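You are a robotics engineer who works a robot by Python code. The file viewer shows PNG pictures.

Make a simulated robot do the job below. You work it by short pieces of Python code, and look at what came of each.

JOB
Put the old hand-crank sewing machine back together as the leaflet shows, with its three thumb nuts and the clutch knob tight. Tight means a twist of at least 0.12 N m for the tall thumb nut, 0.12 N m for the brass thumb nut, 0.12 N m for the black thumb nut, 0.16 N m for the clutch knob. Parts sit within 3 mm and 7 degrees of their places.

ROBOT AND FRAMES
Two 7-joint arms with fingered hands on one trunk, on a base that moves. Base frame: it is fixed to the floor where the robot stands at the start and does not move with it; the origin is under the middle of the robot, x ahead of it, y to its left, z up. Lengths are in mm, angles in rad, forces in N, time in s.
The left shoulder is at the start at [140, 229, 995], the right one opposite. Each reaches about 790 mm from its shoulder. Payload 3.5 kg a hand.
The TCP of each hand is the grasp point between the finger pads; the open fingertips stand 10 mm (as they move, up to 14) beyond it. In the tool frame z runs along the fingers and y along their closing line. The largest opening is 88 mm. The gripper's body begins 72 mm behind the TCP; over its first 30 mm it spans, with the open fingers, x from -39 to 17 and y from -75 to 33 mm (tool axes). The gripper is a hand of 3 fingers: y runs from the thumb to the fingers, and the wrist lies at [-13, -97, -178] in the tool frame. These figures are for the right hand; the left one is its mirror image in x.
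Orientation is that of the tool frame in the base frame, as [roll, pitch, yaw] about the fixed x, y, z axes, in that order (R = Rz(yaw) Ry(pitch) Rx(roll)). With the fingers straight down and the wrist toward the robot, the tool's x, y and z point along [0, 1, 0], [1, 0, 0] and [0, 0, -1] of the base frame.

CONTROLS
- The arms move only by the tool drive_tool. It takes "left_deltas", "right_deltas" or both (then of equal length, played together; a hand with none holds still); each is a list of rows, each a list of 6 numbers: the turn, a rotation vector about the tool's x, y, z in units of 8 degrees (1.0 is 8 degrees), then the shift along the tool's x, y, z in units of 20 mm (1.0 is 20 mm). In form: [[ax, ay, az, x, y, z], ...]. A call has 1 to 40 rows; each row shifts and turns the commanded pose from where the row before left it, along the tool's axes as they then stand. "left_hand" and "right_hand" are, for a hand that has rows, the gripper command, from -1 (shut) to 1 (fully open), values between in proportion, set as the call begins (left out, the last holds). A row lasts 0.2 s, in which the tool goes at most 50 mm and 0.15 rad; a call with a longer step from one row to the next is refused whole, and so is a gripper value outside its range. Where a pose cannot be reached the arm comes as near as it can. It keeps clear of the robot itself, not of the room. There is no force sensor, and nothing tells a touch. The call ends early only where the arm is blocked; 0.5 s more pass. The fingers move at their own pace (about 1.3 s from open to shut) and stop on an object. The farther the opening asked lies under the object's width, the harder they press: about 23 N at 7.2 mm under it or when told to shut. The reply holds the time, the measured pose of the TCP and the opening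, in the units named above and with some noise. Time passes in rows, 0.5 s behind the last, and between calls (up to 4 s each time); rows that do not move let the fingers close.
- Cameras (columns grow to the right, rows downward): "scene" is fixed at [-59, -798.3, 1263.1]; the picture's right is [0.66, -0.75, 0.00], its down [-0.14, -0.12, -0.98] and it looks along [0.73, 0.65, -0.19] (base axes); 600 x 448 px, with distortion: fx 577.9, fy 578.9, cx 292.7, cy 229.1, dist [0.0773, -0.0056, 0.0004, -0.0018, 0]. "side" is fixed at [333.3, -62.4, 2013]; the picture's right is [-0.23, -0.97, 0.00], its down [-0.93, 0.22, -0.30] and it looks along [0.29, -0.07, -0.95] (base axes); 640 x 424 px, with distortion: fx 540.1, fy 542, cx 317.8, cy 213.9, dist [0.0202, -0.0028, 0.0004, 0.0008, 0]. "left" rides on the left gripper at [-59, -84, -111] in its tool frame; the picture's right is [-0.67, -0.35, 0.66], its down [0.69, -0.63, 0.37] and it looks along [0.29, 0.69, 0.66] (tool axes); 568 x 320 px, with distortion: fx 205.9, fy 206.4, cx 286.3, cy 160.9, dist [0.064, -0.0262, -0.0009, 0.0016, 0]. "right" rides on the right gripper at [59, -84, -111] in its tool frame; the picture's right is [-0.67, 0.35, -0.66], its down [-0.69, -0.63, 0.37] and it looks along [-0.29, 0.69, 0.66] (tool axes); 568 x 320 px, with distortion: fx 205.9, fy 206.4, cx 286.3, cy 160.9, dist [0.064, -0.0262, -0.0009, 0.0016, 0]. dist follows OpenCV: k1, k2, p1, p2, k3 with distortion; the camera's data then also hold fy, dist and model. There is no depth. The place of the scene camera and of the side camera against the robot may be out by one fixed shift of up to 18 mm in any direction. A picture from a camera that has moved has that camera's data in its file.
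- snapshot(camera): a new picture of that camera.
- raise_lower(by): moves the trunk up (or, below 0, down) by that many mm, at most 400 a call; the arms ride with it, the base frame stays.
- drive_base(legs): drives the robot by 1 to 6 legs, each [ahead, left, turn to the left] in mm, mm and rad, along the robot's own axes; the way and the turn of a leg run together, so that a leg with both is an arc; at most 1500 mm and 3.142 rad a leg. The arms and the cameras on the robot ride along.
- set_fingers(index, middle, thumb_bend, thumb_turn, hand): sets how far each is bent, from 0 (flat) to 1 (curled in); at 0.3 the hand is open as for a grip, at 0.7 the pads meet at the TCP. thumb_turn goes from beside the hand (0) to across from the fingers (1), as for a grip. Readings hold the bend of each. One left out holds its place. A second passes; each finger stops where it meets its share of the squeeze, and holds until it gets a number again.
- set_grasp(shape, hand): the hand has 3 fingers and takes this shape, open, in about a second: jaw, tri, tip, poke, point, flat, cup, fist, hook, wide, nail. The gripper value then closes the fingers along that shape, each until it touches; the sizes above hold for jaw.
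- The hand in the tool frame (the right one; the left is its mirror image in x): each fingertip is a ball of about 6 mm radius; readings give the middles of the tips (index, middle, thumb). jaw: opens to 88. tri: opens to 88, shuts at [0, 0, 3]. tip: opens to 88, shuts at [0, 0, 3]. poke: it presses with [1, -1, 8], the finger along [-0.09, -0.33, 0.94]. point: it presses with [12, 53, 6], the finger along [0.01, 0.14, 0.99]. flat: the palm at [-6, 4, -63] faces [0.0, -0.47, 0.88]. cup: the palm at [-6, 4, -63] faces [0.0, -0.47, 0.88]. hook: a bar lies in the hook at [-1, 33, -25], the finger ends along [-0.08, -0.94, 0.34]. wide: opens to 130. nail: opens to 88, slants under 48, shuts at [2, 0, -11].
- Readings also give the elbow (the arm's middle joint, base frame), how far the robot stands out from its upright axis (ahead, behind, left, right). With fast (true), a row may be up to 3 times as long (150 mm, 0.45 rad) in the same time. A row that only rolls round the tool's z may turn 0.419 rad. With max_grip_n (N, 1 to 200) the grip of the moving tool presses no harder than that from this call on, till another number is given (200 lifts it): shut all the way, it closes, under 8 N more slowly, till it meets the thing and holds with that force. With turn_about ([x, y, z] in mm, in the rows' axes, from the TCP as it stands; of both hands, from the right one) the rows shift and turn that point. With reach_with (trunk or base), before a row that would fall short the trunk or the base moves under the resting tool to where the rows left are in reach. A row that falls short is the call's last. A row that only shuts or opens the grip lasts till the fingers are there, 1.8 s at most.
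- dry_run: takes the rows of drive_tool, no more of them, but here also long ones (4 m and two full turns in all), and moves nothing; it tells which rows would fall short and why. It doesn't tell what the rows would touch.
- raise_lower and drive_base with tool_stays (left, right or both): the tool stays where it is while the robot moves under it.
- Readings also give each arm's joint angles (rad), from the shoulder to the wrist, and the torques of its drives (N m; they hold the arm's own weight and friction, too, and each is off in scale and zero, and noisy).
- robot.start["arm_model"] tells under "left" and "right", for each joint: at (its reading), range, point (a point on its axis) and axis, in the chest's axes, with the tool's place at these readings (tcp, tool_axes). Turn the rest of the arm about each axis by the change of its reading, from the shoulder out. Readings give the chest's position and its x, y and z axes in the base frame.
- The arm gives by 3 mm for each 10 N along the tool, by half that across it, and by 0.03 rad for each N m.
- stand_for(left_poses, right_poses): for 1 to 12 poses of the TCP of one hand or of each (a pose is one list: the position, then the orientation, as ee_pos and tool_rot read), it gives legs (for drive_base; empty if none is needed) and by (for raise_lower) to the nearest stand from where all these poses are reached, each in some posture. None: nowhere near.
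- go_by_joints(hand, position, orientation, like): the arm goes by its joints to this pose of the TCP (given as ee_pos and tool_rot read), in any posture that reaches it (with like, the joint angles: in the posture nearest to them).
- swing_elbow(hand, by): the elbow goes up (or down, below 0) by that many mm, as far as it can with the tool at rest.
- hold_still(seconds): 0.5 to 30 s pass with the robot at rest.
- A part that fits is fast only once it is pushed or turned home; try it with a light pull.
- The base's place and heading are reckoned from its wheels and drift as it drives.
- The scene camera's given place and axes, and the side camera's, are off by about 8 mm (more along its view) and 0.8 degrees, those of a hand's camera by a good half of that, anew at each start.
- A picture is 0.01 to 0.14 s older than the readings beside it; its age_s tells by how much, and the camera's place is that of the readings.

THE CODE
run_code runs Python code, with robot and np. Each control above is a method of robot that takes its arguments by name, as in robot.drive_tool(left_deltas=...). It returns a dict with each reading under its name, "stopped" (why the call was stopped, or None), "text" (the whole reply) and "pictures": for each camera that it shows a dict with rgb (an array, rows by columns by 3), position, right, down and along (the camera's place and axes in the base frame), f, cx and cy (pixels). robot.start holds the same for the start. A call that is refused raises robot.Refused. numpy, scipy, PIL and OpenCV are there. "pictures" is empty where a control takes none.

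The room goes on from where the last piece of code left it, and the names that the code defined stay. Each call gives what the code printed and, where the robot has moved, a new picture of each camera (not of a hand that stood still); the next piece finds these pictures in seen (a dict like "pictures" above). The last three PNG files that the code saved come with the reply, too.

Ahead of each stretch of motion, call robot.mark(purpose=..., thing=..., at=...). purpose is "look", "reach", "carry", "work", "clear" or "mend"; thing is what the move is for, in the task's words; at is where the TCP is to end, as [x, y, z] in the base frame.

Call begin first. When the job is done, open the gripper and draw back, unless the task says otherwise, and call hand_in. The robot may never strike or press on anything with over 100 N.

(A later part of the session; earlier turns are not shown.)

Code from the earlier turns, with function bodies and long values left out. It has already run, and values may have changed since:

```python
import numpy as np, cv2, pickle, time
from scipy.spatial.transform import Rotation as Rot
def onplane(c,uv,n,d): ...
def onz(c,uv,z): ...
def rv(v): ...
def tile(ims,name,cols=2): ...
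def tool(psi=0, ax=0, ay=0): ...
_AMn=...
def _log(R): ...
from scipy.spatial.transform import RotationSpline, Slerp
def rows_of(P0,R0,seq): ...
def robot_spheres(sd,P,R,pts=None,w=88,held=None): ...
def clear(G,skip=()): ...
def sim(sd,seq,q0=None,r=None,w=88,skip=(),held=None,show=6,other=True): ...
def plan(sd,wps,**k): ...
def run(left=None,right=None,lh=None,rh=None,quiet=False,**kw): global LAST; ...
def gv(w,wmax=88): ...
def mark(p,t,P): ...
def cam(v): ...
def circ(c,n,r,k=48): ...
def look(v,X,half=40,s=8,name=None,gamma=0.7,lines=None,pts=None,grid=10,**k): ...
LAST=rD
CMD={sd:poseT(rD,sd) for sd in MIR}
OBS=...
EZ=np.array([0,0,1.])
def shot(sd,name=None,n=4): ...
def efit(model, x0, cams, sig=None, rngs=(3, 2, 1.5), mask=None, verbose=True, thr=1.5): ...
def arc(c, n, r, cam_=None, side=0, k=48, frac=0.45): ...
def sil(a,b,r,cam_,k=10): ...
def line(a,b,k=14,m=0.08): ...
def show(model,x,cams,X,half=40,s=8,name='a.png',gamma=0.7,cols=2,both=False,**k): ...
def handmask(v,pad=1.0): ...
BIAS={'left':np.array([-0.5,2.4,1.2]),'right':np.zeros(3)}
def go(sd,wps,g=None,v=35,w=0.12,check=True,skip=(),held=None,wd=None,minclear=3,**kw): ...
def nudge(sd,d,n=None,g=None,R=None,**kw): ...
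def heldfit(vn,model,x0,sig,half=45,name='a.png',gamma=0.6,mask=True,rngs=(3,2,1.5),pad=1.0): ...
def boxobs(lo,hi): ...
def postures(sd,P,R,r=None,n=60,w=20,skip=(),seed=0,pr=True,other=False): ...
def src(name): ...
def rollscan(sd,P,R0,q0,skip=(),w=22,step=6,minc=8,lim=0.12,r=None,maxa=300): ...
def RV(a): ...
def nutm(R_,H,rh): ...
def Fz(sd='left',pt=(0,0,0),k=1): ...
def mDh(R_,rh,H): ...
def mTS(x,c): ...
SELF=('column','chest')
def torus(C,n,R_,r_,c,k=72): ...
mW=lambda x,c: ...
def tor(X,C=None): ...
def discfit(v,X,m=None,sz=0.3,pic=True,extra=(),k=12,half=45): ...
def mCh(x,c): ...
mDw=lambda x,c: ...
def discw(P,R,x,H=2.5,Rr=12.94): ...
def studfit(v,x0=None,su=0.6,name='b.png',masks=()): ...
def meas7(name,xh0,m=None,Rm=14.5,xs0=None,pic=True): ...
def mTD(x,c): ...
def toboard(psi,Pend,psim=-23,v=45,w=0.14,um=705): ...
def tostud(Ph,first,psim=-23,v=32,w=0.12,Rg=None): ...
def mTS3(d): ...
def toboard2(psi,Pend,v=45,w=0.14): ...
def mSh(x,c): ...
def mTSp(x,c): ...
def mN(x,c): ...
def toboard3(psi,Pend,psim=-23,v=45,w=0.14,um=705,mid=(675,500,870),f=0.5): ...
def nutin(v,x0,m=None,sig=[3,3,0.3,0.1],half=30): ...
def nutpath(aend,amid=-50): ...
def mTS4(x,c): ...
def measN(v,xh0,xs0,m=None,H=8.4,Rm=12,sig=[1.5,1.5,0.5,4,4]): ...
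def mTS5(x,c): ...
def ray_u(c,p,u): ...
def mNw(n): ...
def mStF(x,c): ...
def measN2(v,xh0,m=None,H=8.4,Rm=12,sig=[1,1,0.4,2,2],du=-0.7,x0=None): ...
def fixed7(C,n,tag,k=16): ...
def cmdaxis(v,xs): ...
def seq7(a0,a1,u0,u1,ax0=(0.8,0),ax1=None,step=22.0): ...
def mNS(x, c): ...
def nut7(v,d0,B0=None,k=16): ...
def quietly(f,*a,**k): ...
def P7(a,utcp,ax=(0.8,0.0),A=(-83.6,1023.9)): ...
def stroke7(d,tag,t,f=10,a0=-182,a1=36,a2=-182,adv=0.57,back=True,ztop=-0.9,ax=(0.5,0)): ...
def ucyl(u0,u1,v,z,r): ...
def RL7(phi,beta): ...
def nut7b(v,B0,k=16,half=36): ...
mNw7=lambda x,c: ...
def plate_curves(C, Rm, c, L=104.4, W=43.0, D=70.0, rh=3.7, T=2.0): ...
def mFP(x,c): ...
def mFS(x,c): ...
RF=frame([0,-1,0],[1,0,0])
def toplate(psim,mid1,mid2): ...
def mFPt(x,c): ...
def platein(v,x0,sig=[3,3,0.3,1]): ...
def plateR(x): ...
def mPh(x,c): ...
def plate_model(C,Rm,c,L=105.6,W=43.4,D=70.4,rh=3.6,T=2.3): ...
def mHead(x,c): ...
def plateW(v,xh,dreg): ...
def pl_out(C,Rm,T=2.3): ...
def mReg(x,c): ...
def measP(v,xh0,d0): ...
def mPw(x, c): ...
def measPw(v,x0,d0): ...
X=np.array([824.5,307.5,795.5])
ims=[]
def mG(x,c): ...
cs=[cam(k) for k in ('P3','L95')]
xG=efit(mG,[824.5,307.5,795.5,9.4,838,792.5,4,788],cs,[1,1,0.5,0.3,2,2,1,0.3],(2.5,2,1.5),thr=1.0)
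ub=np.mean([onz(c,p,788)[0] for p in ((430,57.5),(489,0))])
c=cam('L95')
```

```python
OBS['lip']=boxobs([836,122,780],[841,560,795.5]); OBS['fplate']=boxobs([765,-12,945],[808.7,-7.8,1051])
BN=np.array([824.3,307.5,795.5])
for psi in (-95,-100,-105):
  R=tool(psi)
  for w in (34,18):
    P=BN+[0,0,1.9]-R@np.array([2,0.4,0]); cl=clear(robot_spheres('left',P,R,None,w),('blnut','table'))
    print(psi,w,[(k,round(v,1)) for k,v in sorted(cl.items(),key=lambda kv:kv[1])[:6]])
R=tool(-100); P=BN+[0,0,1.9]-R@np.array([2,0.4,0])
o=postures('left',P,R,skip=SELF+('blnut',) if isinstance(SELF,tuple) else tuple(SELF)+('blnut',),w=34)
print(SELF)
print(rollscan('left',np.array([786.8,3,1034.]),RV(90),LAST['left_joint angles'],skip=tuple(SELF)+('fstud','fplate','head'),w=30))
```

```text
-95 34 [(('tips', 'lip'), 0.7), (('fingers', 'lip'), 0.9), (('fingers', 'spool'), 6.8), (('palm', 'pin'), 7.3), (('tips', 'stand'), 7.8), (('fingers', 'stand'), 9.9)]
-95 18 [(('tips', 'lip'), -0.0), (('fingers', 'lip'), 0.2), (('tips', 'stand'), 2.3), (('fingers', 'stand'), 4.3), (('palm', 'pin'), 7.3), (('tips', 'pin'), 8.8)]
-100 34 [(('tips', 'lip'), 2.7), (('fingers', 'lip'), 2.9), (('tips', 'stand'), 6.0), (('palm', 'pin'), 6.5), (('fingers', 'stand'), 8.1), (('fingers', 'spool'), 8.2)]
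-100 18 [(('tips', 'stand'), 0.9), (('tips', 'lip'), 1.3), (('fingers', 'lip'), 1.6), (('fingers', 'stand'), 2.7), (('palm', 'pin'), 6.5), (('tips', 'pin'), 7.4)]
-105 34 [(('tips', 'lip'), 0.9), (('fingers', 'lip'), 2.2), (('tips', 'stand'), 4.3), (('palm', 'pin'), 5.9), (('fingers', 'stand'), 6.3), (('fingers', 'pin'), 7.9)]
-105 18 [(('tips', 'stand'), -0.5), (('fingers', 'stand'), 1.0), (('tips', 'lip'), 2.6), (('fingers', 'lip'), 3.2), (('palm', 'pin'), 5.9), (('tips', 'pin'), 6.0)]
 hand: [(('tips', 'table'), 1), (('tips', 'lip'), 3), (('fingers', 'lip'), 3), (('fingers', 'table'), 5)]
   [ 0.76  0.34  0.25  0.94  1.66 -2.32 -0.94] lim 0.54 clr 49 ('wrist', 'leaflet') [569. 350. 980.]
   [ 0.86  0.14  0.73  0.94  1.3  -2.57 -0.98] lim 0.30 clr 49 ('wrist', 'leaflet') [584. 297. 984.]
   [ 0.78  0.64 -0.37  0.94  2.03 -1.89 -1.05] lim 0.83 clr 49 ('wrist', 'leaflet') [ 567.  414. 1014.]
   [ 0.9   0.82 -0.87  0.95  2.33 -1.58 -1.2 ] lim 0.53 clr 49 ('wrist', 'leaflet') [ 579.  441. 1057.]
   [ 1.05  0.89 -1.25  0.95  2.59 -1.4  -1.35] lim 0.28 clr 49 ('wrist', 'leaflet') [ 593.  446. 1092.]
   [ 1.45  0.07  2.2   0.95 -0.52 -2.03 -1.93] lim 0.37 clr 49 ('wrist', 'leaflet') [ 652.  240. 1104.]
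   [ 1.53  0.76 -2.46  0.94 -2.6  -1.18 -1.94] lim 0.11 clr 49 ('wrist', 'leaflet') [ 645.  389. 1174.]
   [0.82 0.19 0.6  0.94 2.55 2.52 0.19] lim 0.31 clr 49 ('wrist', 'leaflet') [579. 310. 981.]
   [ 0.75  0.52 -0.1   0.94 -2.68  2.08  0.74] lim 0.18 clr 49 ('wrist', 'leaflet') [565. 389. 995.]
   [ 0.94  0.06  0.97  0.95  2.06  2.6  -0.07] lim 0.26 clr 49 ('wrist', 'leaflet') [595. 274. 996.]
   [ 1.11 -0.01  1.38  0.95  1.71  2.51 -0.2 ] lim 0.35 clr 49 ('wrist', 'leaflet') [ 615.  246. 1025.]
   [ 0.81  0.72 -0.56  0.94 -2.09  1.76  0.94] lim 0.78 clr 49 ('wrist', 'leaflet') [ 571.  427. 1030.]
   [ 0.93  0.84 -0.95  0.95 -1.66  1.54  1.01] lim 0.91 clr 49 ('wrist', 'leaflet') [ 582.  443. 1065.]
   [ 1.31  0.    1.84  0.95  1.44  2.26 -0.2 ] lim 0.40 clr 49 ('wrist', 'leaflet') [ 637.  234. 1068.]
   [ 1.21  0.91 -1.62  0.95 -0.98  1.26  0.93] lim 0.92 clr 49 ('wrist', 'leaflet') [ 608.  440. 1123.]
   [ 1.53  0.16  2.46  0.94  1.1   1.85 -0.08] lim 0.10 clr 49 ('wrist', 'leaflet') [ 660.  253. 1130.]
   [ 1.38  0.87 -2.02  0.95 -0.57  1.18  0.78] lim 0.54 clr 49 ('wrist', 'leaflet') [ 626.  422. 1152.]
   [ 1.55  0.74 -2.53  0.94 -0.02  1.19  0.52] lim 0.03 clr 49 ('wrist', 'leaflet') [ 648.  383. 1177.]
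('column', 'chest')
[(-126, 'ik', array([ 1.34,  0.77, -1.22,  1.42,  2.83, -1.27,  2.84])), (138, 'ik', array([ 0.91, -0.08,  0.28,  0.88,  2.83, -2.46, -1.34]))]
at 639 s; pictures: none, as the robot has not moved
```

```python
print(_AMn['left']['rng'].round(2).T)
PS=np.array([786.8,3,1034.]); sk=tuple(SELF)+('fstud','fplate','head')
for a in (-60,90):
  print('a',a)
  o=postures('left',PS,RV(a),skip=sk,w=30,pr=False,n=50)
  for q,lim,clr,k,e in o:
    if clr>5 and lim>0.15:
        s=rollscan('left',PS,RV(a),q,skip=sk,w=30,step=8,maxa=480)
        print(q.round(2),e.round(),'range',a+s[0][0],a+s[1][0],s[0][1],s[1][1],s[0][2],s[1][2])
```

```text
[[-1.15 -0.4  -2.57  0.03 -2.86 -2.86 -3.  ]
 [ 2.97  2.57  2.57  2.51  2.86  2.86  3.  ]]
a -60
[ 0.95  0.12 -0.06  1.18  2.58 -2.47 -2.28] [ 603.  262. 1006.] range -84 -4 ik ik [ 0.99  0.16 -0.14  0.99  2.81 -2.4  -2.08] [ 0.79 -0.21  0.21  1.68  1.93 -2.71 -2.89]
[ 1.84  0.59 -2.21  1.19 -2.2  -1.58  2.56] [ 662.  308. 1254.] range -76 276 ik ik [ 1.74  0.55 -2.15  1.06 -2.07 -1.8   2.89] [ 1.29  0.57 -1.21  1.   -2.83 -1.82 -2.83]
[ 0.97  0.26 -0.27  1.18 -2.1   2.21 -0.9 ] [ 611.  295. 1018.] range -252 276 ik ik [ 0.31 -0.35  0.11  1.81 -2.3   1.17  2.9 ] [ 1.32  0.58 -1.28  1.   -2.78 -1.81 -2.87]
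[ 1.03  0.41 -0.53  1.18 -1.73  1.97 -0.83] [ 622.  327. 1042.] range -244 276 jump ik [ 0.37  0.16 -0.31  1.76 -1.62  0.55  2.94] [ 1.29  0.57 -1.21  1.   -2.83 -1.82 -2.83]
[ 1.14  0.55 -0.82  1.19 -1.35  1.75 -0.83] [ 634.  352. 1079.] range -396 276 ik ik [ 1.24  0.73 -1.05  1.42  2.7  -1.37  2.97] [ 1.29  0.57 -1.21  1.   -2.83 -1.82 -2.83]
[ 1.29  0.65 -1.15  1.2  -0.99  1.6  -0.92] [ 645.  365. 1123.] range -252 276 jump ik [ 0.58  0.57 -0.72  1.83  1.53  0.    0.53] [ 1.29  0.57 -1.21  1.   -2.83 -1.82 -2.83]
[ 1.61  0.69 -1.75  1.2  -0.4   1.49 -1.22] [ 659.  350. 1203.] range -396 260 ik ik [ 1.32  0.76 -1.19  1.42  2.8  -1.29  2.87] [ 1.72  0.4  -2.39  0.9  -1.45 -2.22 -2.92]
[ 1.85  0.58 -2.23  1.19  0.03  1.59 -1.53] [ 662.  306. 1255.] range -340 276 ik ik [ 2.22  0.62 -2.53  1.85  1.42  0.61  2.97] [ 1.41  0.59 -1.47  1.   -2.61 -1.79 -2.97]
a 90
[ 0.5   0.46 -0.56  1.92  0.9  -0.44  1.55] [500. 380. 938.] range -38 570 ik max [ 1.29  0.74 -1.14  1.4   2.8  -1.34  2.93] [ 0.92  0.36 -0.71  0.98 -2.83 -1.73 -1.86]
[ 0.59  0.58 -0.69  1.92  0.6  -0.32  1.91] [521. 406. 965.] range -38 570 ik max [ 1.27  0.73 -1.1   1.4   2.77 -1.36  2.95] [ 0.92  0.35 -0.7   0.98 -2.83 -1.73 -1.86]
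[ 0.71  0.71 -0.86  1.93  0.01 -0.27  2.61] [ 545.  428. 1001.] range -38 570 ik max [ 1.26  0.73 -1.08  1.4   2.75 -1.37  2.97] [ 0.92  0.35 -0.71  0.98 -2.83 -1.73 -1.86]
[ 1.01  0.87 -1.26  1.94 -0.71 -0.47 -2.61] [ 589.  444. 1079.] range -334 282 jump ik [ 2.14  0.71 -2.41  1.89  1.6   0.48  2.7 ] [ 1.34  0.6  -1.3   1.05 -2.83 -1.75 -2.97]
[ 0.36  0.1  -0.26  1.91 -2.39  0.81 -2.42] [455. 291. 898.] range -254 106 ik ik [ 0.31 -0.35  0.11  1.82 -2.34  1.18  2.95] [ 0.37  0.17 -0.32  1.83 -1.96  0.56 -2.87]
[ 0.46  0.38 -0.48  1.91 -2.4   0.52 -2.  ] [488. 361. 925.] range -254 282 ik ik [ 0.31 -0.35  0.1   1.82 -2.34  1.18  2.96] [ 1.35  0.6  -1.31  1.05 -2.82 -1.75 -2.97]
[ 0.57  0.56 -0.67  1.92 -2.64  0.34 -1.48] [517. 402. 960.] range -246 282 jump ik [ 0.46  0.39 -0.53  1.78 -1.27  0.24  2.96] [ 1.34  0.6  -1.3   1.05 -2.83 -1.75 -2.97]
[ 1.48  0.88 -1.84  1.94  1.92  0.88  0.67] [ 635.  412. 1182.] range -38 570 ik max [ 1.32  0.76 -1.19  1.4   2.83 -1.32  2.89] [ 1.61  0.37 -2.4   0.98 -0.91 -2.38 -2.15]
[ 1.89  0.64 -2.38  1.92  1.86  1.36  0.87] [ 657.  321. 1270.] range 34 570 jump max [ 2.04  0.79 -2.29  1.93  1.91  0.42  2.22] [ 1.45  0.49 -1.98  0.98 -1.48 -2.06 -2.27]
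at 639 s; pictures: none, as the robot has not moved
```

```python
print(BIAS)
RB=tool(-100); PB=BN+[0,0,1.9]-RB@np.array([2,0.4,0])
Rm_=Rot.from_matrix([RF,RB]); sl=Slerp([0,1],Rm_)
wps=[([788,32,1003],RF),([800,150,985],sl(0.4).as_matrix()),([818,280,925],sl(0.9).as_matrix()),(PB+[1,0,90],RB),(PB+[1,0,42],RB)]
s_=plan('left',[(np.array(P,float)-BIAS['left'],R) for P,R in wps],v=35,w=0.12)
q,wo,Q=sim('left',[(P+BIAS['left'],R) for P,R in s_[2:]],w=34,skip=SELF,show=8)
print(np.abs(np.diff(Q,axis=0)).max(1).round(2))
print(robot.dry_run(left_deltas=rows_of(*CMD['left'],s_)[:40])['text'][:600])
```

```text
{'left': array([-1.,  0.,  1.]), 'right': array([0., 0., 0.])}
left 20 rows ikerr 0.0 q [ 0.84  0.79 -0.58  1.06  2.22 -1.81 -0.99] elbow [ 570.  444. 1047.] | tips/pin 13@19, fingers/pin 15@19, tips/spool 18@19, fingers/spool 20@19, tips/stand 29@19, fingers/stand 34@19, tips/lip 35@19, tips/blnut 37@19
[0.22 0.19 0.16 0.15 0.14 0.13 0.12 0.11 0.1  0.09 0.08 0.07 0.07 0.07 0.08 0.11 0.11 0.07 0.04]
every row is in reach
left fingertips at the last pose, as now bent (base frame): [[866.0, 12.0, 836.0], [879.0, 7.0, 837.0], [885.0, 36.0, 838.0]]
at 639 s; pictures: scene, side
```

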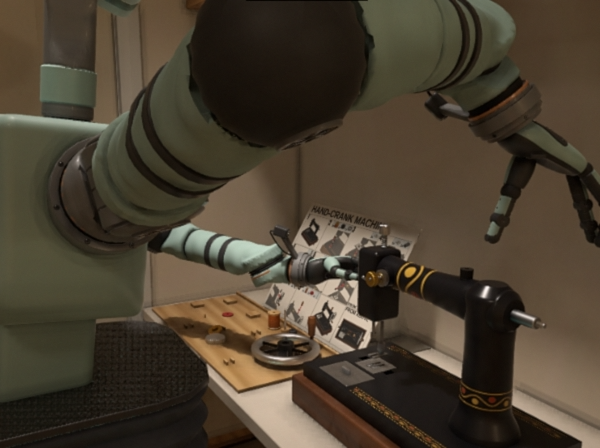

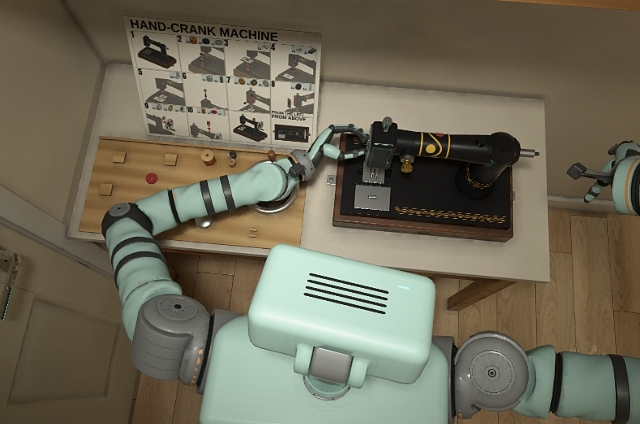

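```python
mark('clear','face plate',[788,20,1003])
r=nudge('left',[0,26,0],n=2,quiet=True)
shot('left','P12',8)
mark('reach','black thumb nut',PB)
r=go('left',wps[1:],g=gv(34),skip=tuple(SELF)+('fplate',),wd=34,max_grip_n=30)
def mBN(x,c):
    T=np.array(x[:3]); Rr=x[3]
    return [arc(T-[0,0,0.5],EZ,Rr-0.4,c,-1,frac=0.45),circ(T,EZ,3.0,20),arc([x[0],x[1],x[2]-7.3],EZ,Rr,c,1,frac=0.35)]+sil(T-[0,0,7],T-[0,0,1.5],Rr,c,8)
xn,xin=nutin('Q0',[824.3,307.5,795.5,9.4],mBN)
```

```text
NOTE ["left joints allow a turn about the tool's z of: [2.269, -2.269]"]
P12 ee-cmd [-3.8 -1.6 -0.6] cam-cmd [-4.5 -1.   0. ] rot [ 0.41  0.05 -0.43]
left 21 rows ikerr 0.1 q [ 0.84  0.8  -0.58  1.06  2.23 -1.8  -1.  ] elbow [ 570.  442. 1048.] | tips/pin 13@20, fingers/pin 15@20, tips/spool 18@20, fingers/spool 20@20
NOTE ["left joints allow a turn about the tool's z of: [2.967, -4.189]"]
left P [822.2 307.2 839.7] err [-2.2 -1.   1.3] rot [ 0.1  0.  -0.2] w 34.9 q [ 0.82  0.81 -0.56  1.1   2.22 -1.81 -0.98] elb [ 567.  448. 1047.] stop None
Q0 ee-cmd [-2.2 -1.   1.3] cam-cmd [-2.2 -1.2  0.3] rot [ 0.15 -0.03 -0.16]
fit [824.04 306.36 795.56   9.48] +- [0.2  0.27 0.3  0.09] n 84 med px 0.36
in tool [ 1.97  0.55 43.63]
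at 644 s; pictures: scene, right, left, side, a.png
```

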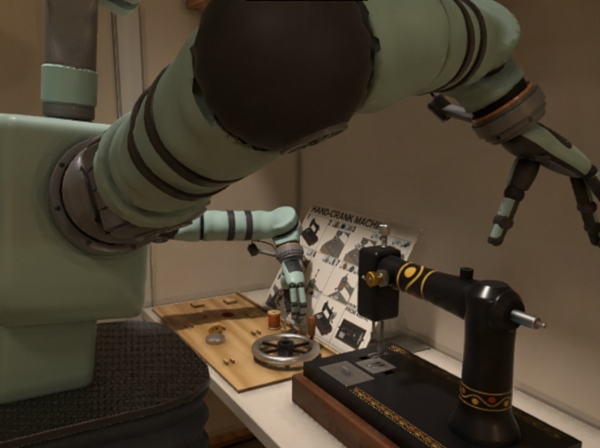

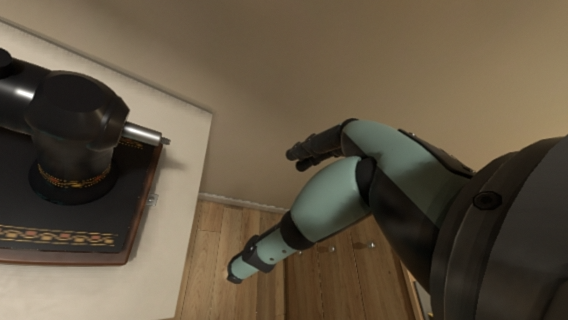

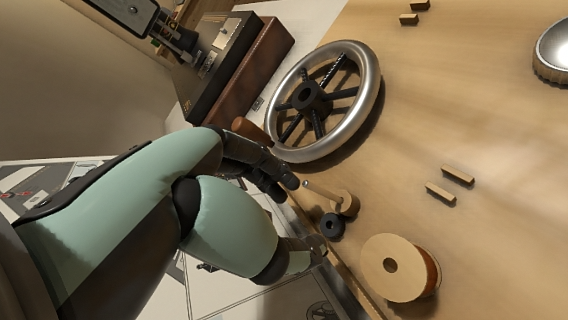

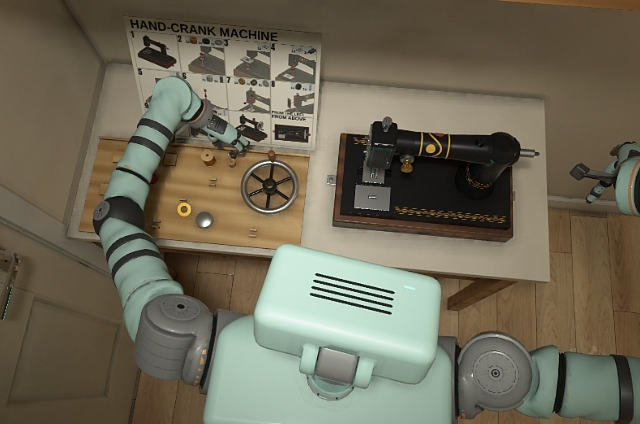

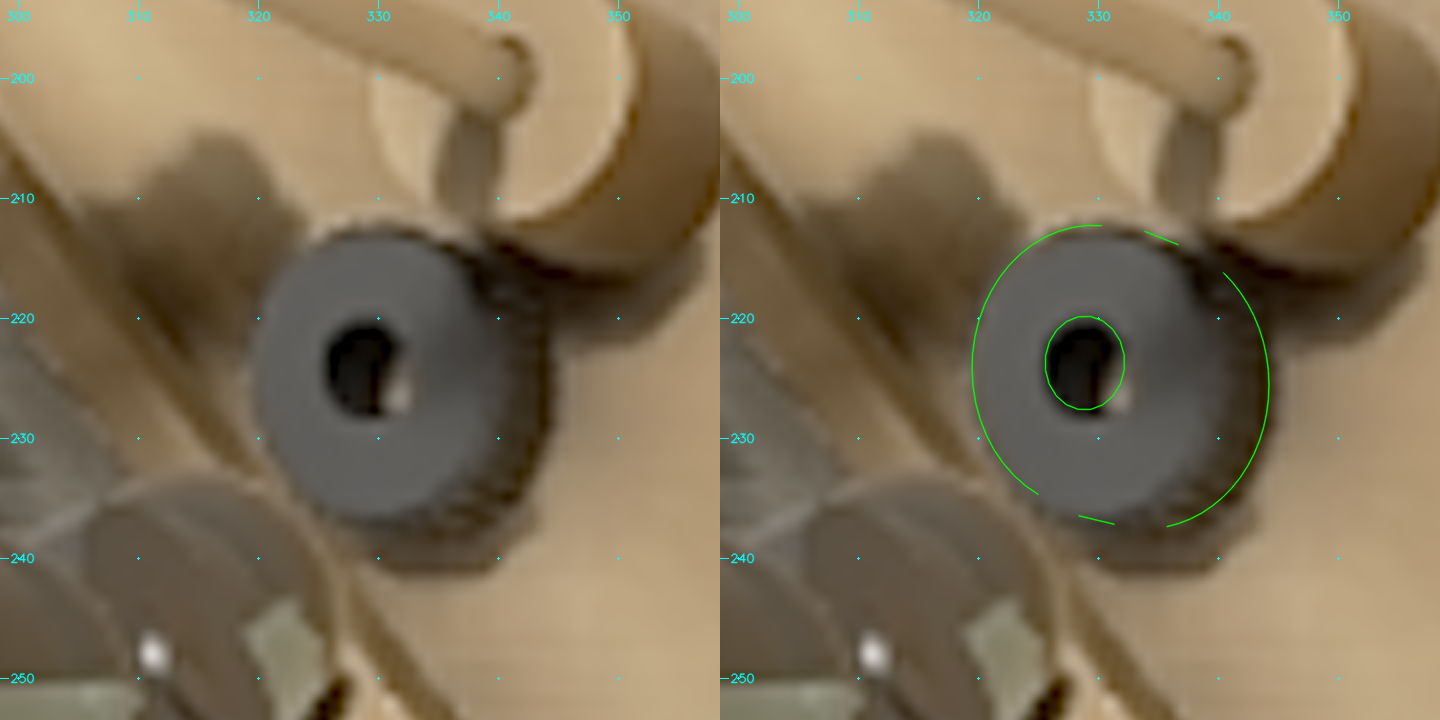

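```python
r=nudge('left',[0,0,-31],n=4); 
def mBN2(x,c):
    T=np.array(x[:3]); Rr=x[3]; H=x[4]
    return [arc(T-[0,0,0.5],EZ,Rr-0.4,c,-1,frac=0.45),arc(T,EZ,3.0,c,-1,20,frac=0.6),arc(T-[0,0,H-0.3],EZ,Rr,c,1,frac=0.35)]+sil(T-[0,0,H],T-[0,0,1.5],Rr,c,8)
xn,xin=nutin('Q1',[824.0,306.6,795.5,9.5,7.5],mBN2,sig=[3,3,0.3,0.1,0.5]); print(Fz())
```

```text
NOTE ["left joints allow a turn about the tool's z of: [2.793, -4.014]"]
left P [822.9 308.3 808.2] err [-1.5  0.1  0.8] rot [ 0.1  0.  -0.2] w 34.9 q [ 0.8   0.75 -0.56  1.    2.17 -1.78 -1.07] elb [ 568.  431. 1035.] stop None
Q1 ee-cmd [-1.5  0.1  0.8] cam-cmd [-2.6  1.9 -0.3] rot [ 0.11 -0.06 -0.22]
fit [823.62 306.8  795.65   9.67   8.25] +- [0.25 0.32 0.3  0.09 0.42] n 72 med px 0.34
in tool [ 1.69  2.15 11.98]
[-0.4  0.1  0.5]
at 646 s; pictures: scene, left, side, a.png
```

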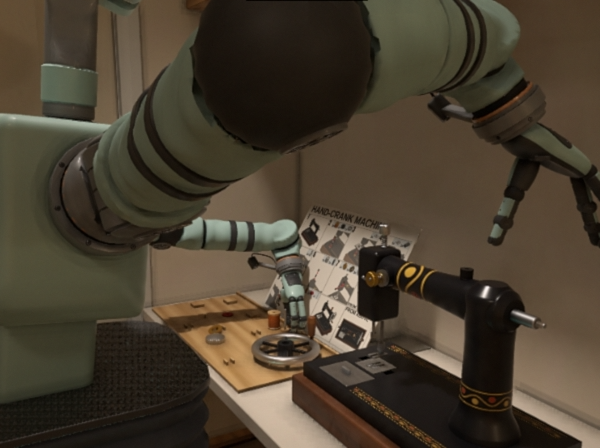

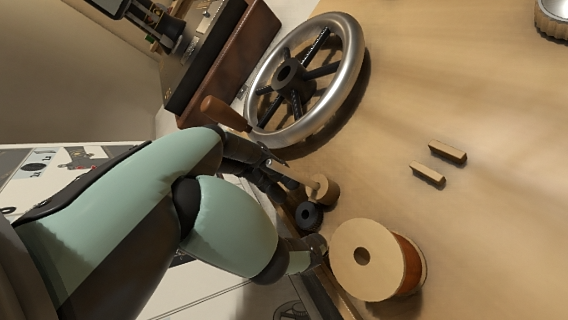

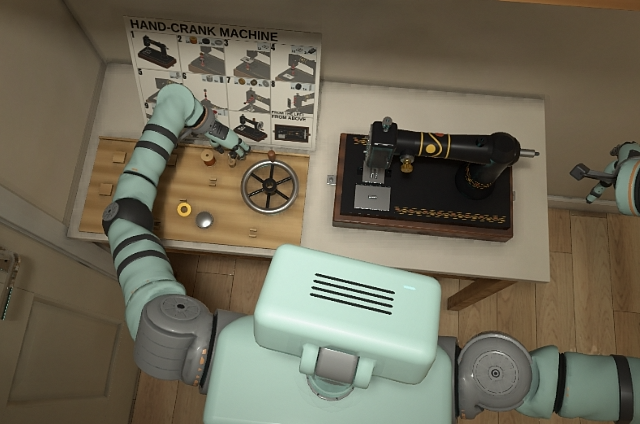

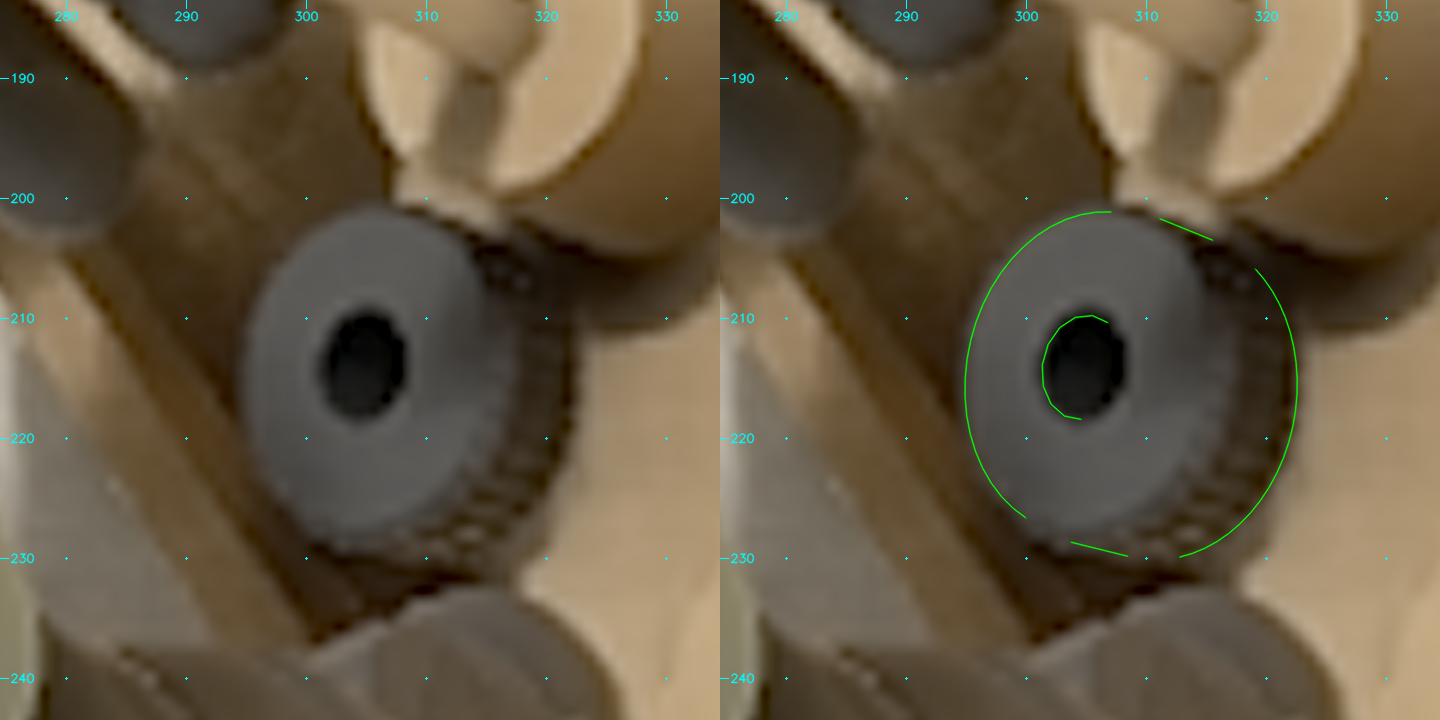

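```python
r=nudge('left',RB@np.array([-0.3,1.2,10.3]),n=2); print(Fz())
xn,xin=nutin('Q2',[823.6,307,796.2,9.7,8.3],mBN2,sig=[3,3,0.4,0.1,0.3]); print(LAST['left_fingertips'])
```

```text
NOTE ["left joints allow a turn about the tool's z of: [0.873, -4.014]"]
left P [822.2 307.5 797.8] err [-1.7  0.4  0.7] rot [ 0.1  0.  -0.2] w 34.9 q [ 0.8   0.73 -0.56  0.97  2.15 -1.76 -1.1 ] elb [ 568.  427. 1033.] stop None
[-0.4 -0.1  0.3]
Q2 ee-cmd [-1.7  0.4  0.7] cam-cmd [0.  1.3 0.1] rot [ 0.05  0.12 -0.18]
fit [824.55 307.01 796.36   9.79   8.38] +- [0.22 0.32 0.38 0.08 0.25] n 73 med px 0.15
in tool [1.64 0.68 1.15]
[[-5.6, 23.1, 3.4], [9.7, 23.0, 2.9], [0.3, -24.1, 2.5]]
at 646 s; pictures: scene, left, side, a.png
```

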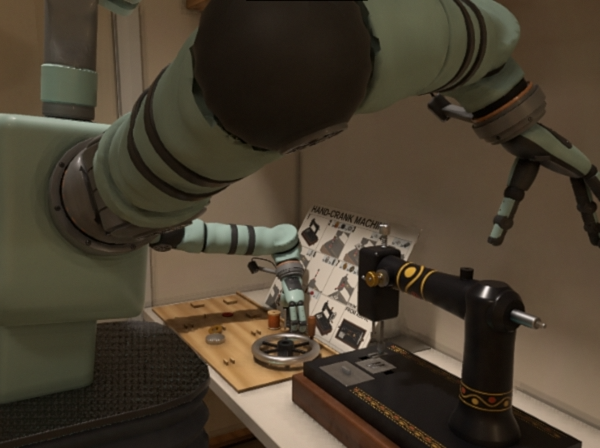

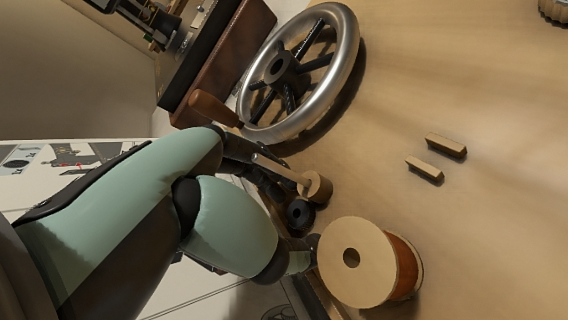

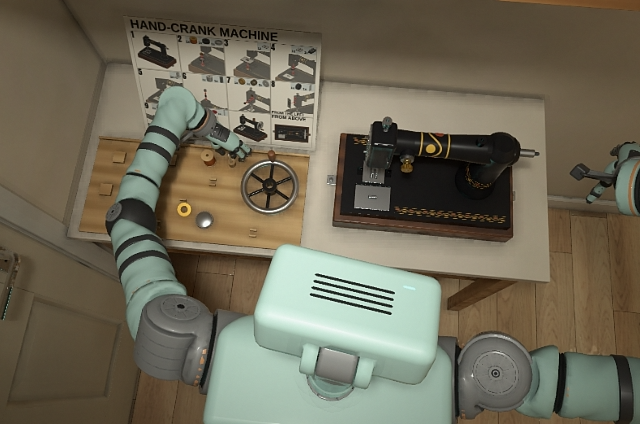

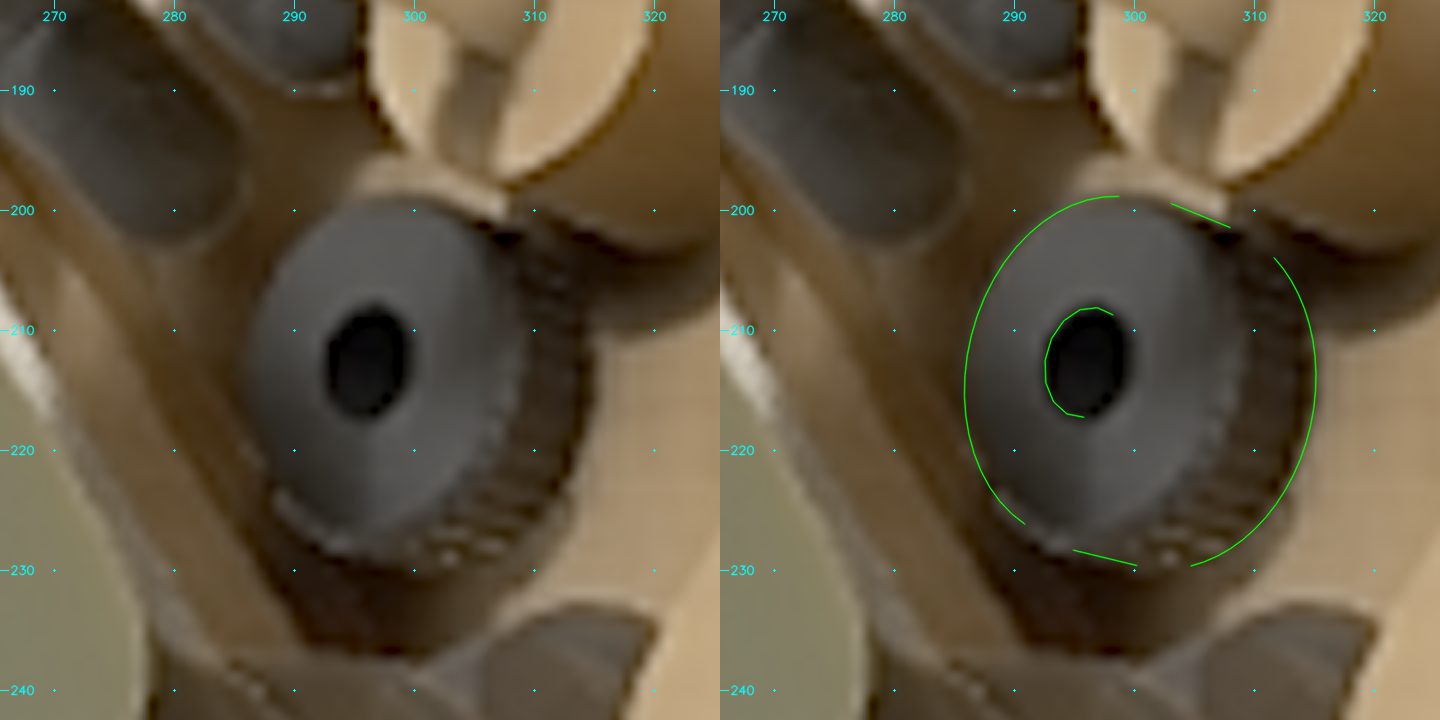

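```python
P,R=CMD['left']
r=run(left=[(P+[0,0,-0.6],R)]*5,lh=-1,max_grip_n=7); print(LAST['left_fingertips'],Fz())
mBl=nutm(9.8,8.4,3.0)
shot('left','Q3',12); xh=heldfit('Q3',mBl,[1.6,0.5,0.7,0,0],[1,1,0.4,2,2],half=30)
```

```text
NOTE ["left joints allow a turn about the tool's z of: [0.873, -4.014]"]
left P [822.5 306.6 796.6] err [-1.4 -0.5  0.1] rot [ 0.1  0.  -0.2] w 13.5 q [ 0.8   0.73 -0.56  0.97  2.15 -1.76 -1.1 ] elb [ 568.  427. 1033.] stop None
[[-5.0, 10.1, 2.9], [9.8, 11.4, 2.7], [-0.3, -15.6, 2.1]] [-0.1 -0.3  0.9]
Q3 ee-cmd [-1.4 -0.5  0.1] cam-cmd [-1.4  0.6  1.1] rot [ 0.18 -0.07 -0.19]
fit [ 1.57 -0.8   0.84  0.48  0.57] +- [0.23 0.31 0.38 1.94 1.76] n 42 med px 0.14
at 648 s; pictures: scene, left, side, a.png
```

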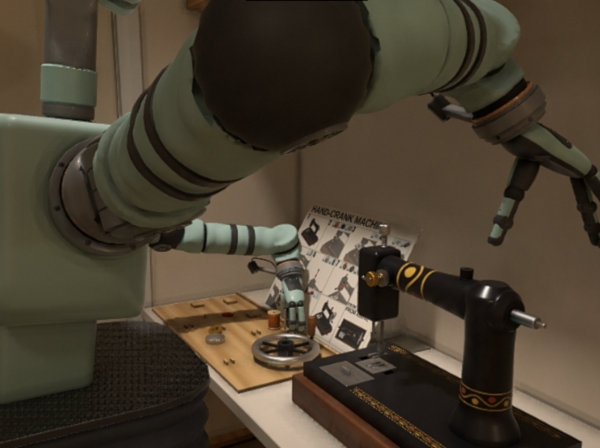

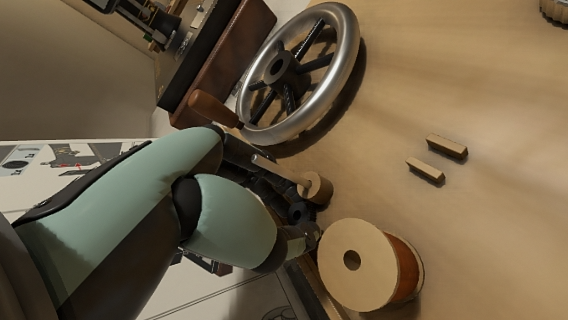

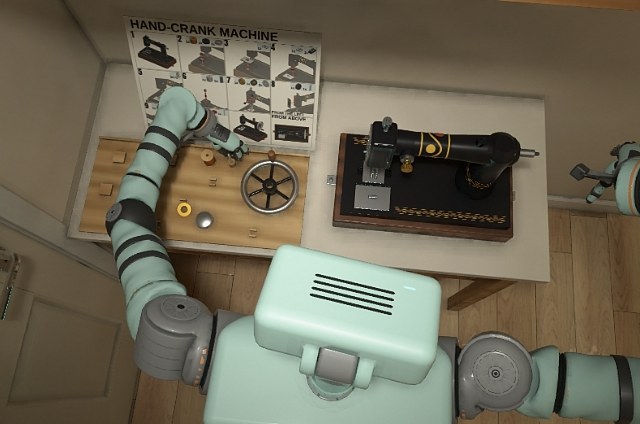

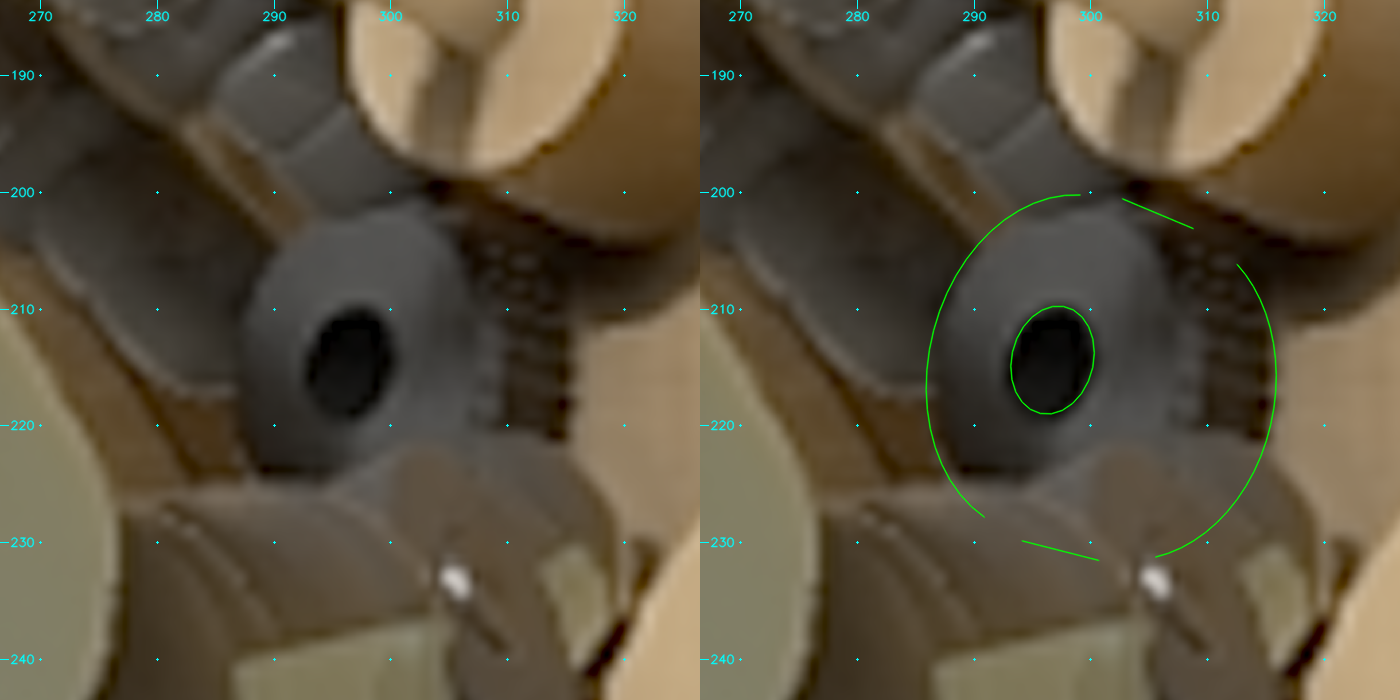

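```python
mark('carry','black thumb nut',[786.8,20,1034])
r=nudge('left',[0.3,0,22],n=3); print(LAST['left_fingertips'])
OBS.pop('blnut',None)
shot('left','Q4',12); xh=heldfit('Q4',mBl,xh,[1,1,0.4,2,2],half=30)
```

```text
NOTE ["left joints allow a turn about the tool's z of: [2.967, -4.014]"]
left P [821.3 308.5 819.3] err [-2.9  1.4  0.8] rot [ 0.1  0.  -0.2] w 13.6 q [ 0.8   0.77 -0.56  1.04  2.19 -1.79 -1.03] elb [ 568.  439. 1036.] stop None
[[-6.0, 9.9, 2.5], [9.8, 11.4, 2.7], [-0.3, -15.6, 2.1]]
Q4 ee-cmd [-2.9  1.4  0.8] cam-cmd [-2.3  1.6  0.4] rot [ 0.24 -0.06 -0.16]
fit [ 2.12 -1.06  0.82  0.42  0.85] +- [0.23 0.31 0.38 1.88 1.65] n 36 med px 0.06
at 649 s; pictures: scene, left, side, a.png
```

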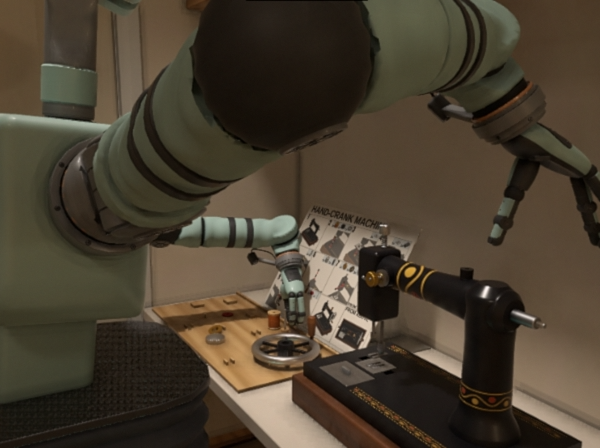

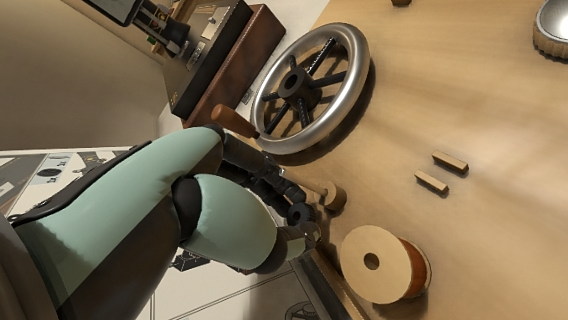

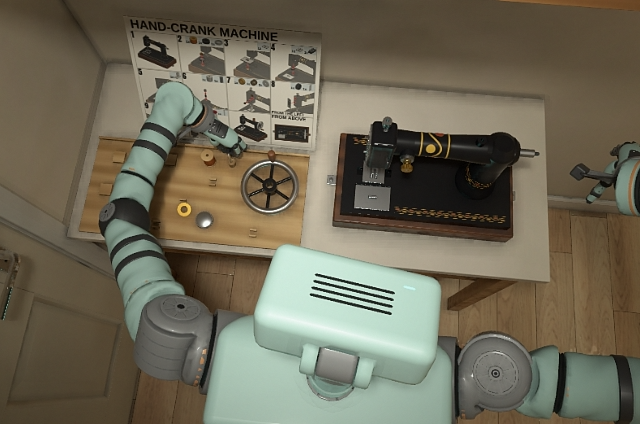

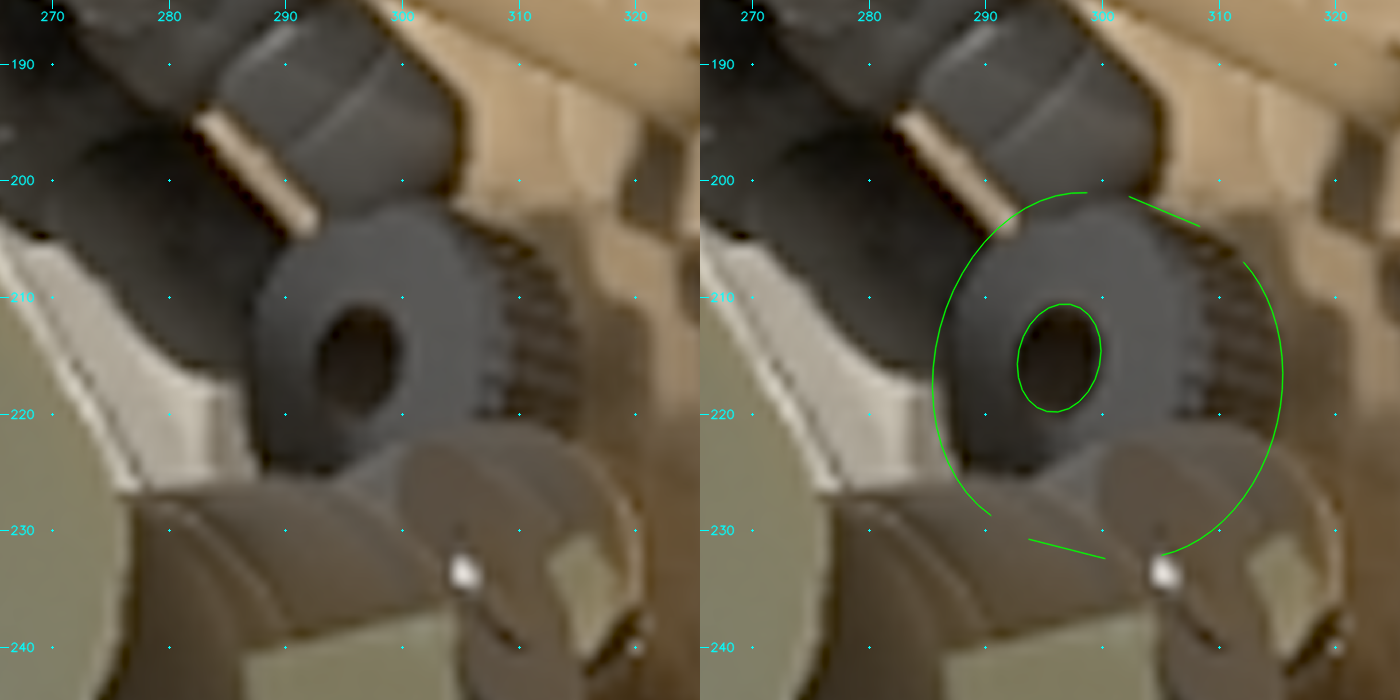

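```python
mBl=nutm(9.4,8.4,3.0); xh=heldfit('Q4',mBl,xh,[1,1,0.4,2,2],half=30)
FS=np.array([786.8,1.6,1034.0])
def RVp(a,pitch): return rv(np.array([1.,0,0])*np.radians(pitch))@RV(a)
print(np.degrees(_log(RVp(190,90)@RB.T)))
a0=-22
Pend=FS+[0,9.2+12,0]-RV(a0)@np.array([xh[0],xh[1],0])
P,R=CMD['left']
wps=[(P+BIAS['left']+[0,0,45],RB),([818,295,915],RVp(175,80)),([805,230,975],RVp(125,50)),([795,150,1015],RVp(65,22)),([790,80,1032],RVp(10,5)),(Pend+[0,18,0],RV(a0)),(Pend,RV(a0))]
s_=plan('left',[(np.array(P,float)-BIAS['left'],R) for P,R in wps],v=35,w=0.135)
q,wo,Q=sim('left',[(P+BIAS['left'],R) for P,R in s_],w=14,skip=SELF,show=8)
print(Q.round(2)[::3]); print(np.abs(np.diff(Q,axis=0)).max(1).round(2))
print(len(s_)); t=robot.dry_run(left_deltas=rows_of(*CMD['left'],s_)[:40]); print(t['text'][:600], t.keys())
```

```text
fit [ 1.83 -1.13  0.8   0.26 -0.14] +- [0.24 0.32 0.38 1.89 1.74] n 41 med px 0.13
[-0. -0. -0.]
left 33 rows ikerr 0.0 q [ 1.15  0.8  -0.95  1.56  2.48 -1.29  2.88] elbow [ 619.  413. 1111.] | tips/pin 8@0, fingers/pin 9@0, tips/fstud 13@32, fingers/fstud 19@32, tips/fplate 21@32, tips/head 24@32, fingers/fplate 26@32, tips/spool 26@0
[[ 0.83  0.79 -0.56  1.06  2.22 -1.82 -0.98]
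 [ 0.75  0.93 -0.45  1.32  2.33 -1.66 -0.73]
 [ 0.64  0.97 -0.38  1.47  2.32 -1.4  -0.47]
 [ 0.51  1.01 -0.34  1.67  2.18 -1.04 -0.17]
 [ 0.5   1.09 -0.43  1.84  1.93 -0.73  0.32]
 [ 0.6   1.17 -0.59  1.95  1.66 -0.61  1.02]
 [ 0.67  1.15 -0.64  2.03  1.41 -0.71  1.75]
 [ 0.79  1.1  -0.7   2.02  1.54 -0.91  2.19]
 [ 0.93  1.05 -0.77  1.93  1.82 -1.05  2.46]
 [ 1.02  0.97 -0.84  1.81  2.1  -1.14  2.67]
 [ 1.11  0.87 -0.91  1.62  2.44 -1.29  2.82]]
[0.09 0.09 0.1  0.09 0.09 0.1  0.11 0.12 0.13 0.13 0.17 0.2  0.22 0.24 0.25 0.26 0.25 0.23 0.21 0.12 0.1  0.1  0.09 0.09 0.09 0.09 0.1  0.12 0.12 0.11 0.06 0.03]
33
every row is in reach
left fingertips at the last pose, as now bent (base frame): [[749.0, -239.0, 1020.0], [736.0, -234.0, 1025.0], [754.0, -239.0, 1045.0]] dict_keys(['stopped', 'text', 'every row is in reach', 'left fingertips at the last pose, as now bent (base frame)', 'pictures'])
at 649 s; pictures: scene, side, a.png
```

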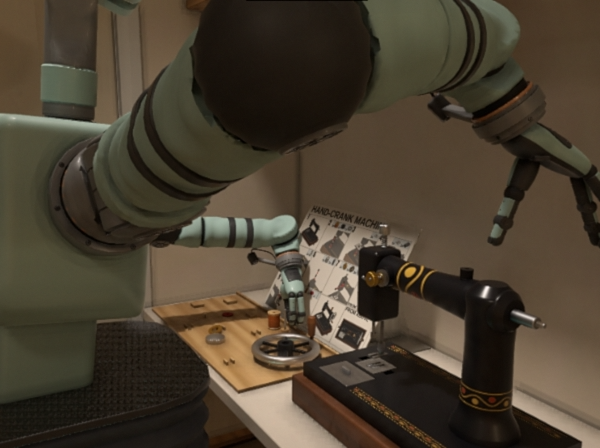

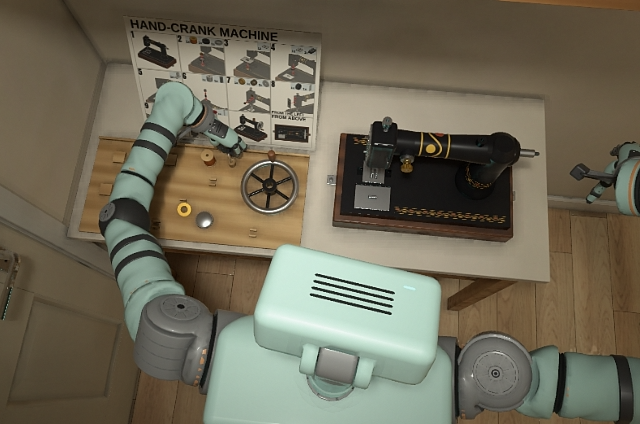

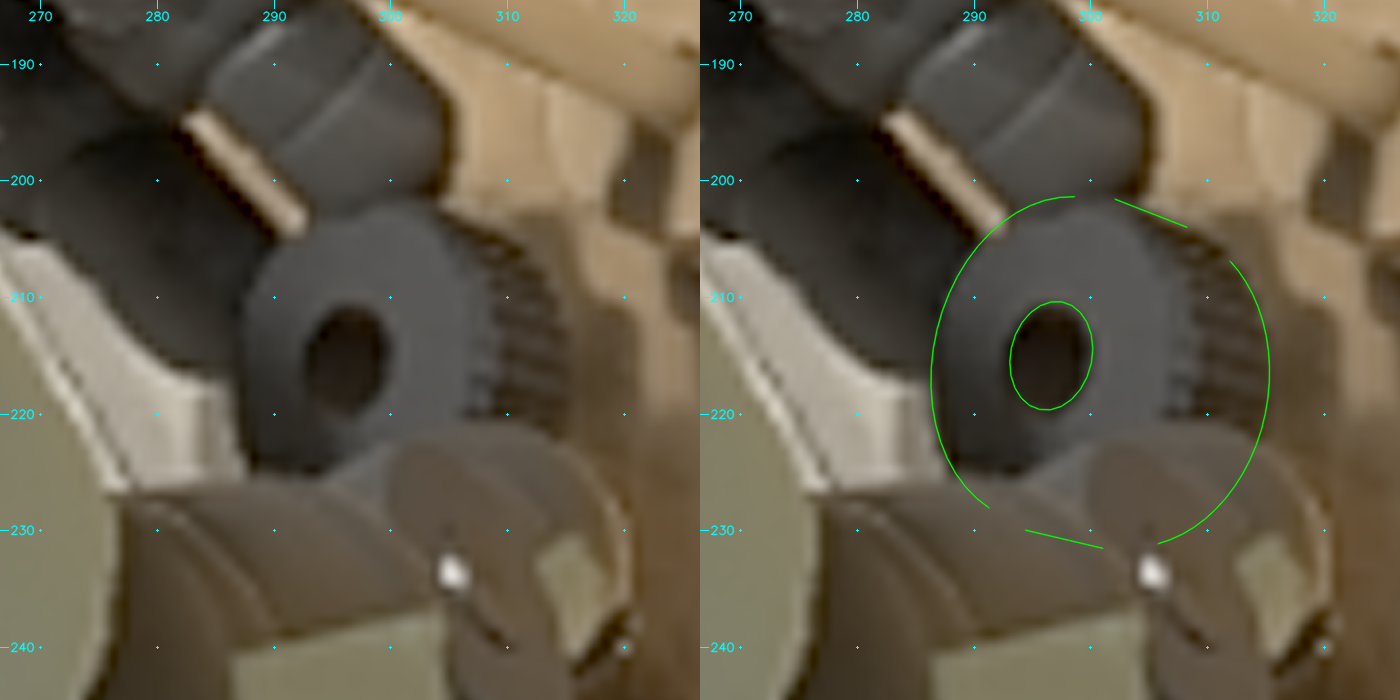

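```python
r=go('left',wps,w=0.135,skip=SELF,wd=14)
shot('left','Q5',16); xh=heldfit('Q5',mBl,xh,[1,1,0.4,2,2],half=30); print(LAST['left_fingertips'])
c=cam('Q5')
def mSt(x,c):
    # x: stud tip u,v,z ; plate hangs with its outer face 9.45 behind the tip
    T=np.array(x[:3]); C=T+[0.2,-9.45,-36.05]
    pm=plate_model(C,RF@plateR([0,0,0,0,0,0]),c,T=2.3)
    return [pm[0],pm[1],pm[4],pm[5]]+sil(T-[0,9,0],T-[0,2.5,0],2.77,c,8)
tile([look(c,FS-[0,5,10],60,8,None,0.6,mSt(FS,c)),look(c,FS,24,20,None,0.6)],'b.png',2)
```

```text
left 33 rows ikerr 0.0 q [ 1.15  0.8  -0.95  1.56  2.48 -1.29  2.88] elbow [ 619.  413. 1111.] | tips/pin 8@0, fingers/pin 9@0, tips/fstud 13@32, fingers/fstud 19@32
NOTE ["left joints allow a turn about the tool's z of: [6.283, -0.349]"]
left P [ 785.1   19.6 1032.7] err [-4.  -3.2  1.4] rot [ 0.2  0.  -0.1] w 13.0 q [ 1.15  0.81 -0.94  1.59  2.47 -1.29  2.89] elb [ 623.  412. 1114.] stop None
Q5 ee-cmd [-4.  -3.2  1.4] cam-cmd [-3.  -3.   1.4] rot [ 0.18 -0.06 -0.24]
fit [ 1.94 -1.04  0.74 -0.03 -0.68] +- [0.25 0.4  0.38 1.92 1.75] n 38 med px 0.20
[[-6.8, 9.8, 2.9], [9.0, 11.4, 3.4], [0.9, -14.9, 2.3]]
at 656 s; pictures: scene, left, side, a.png, b.png
```

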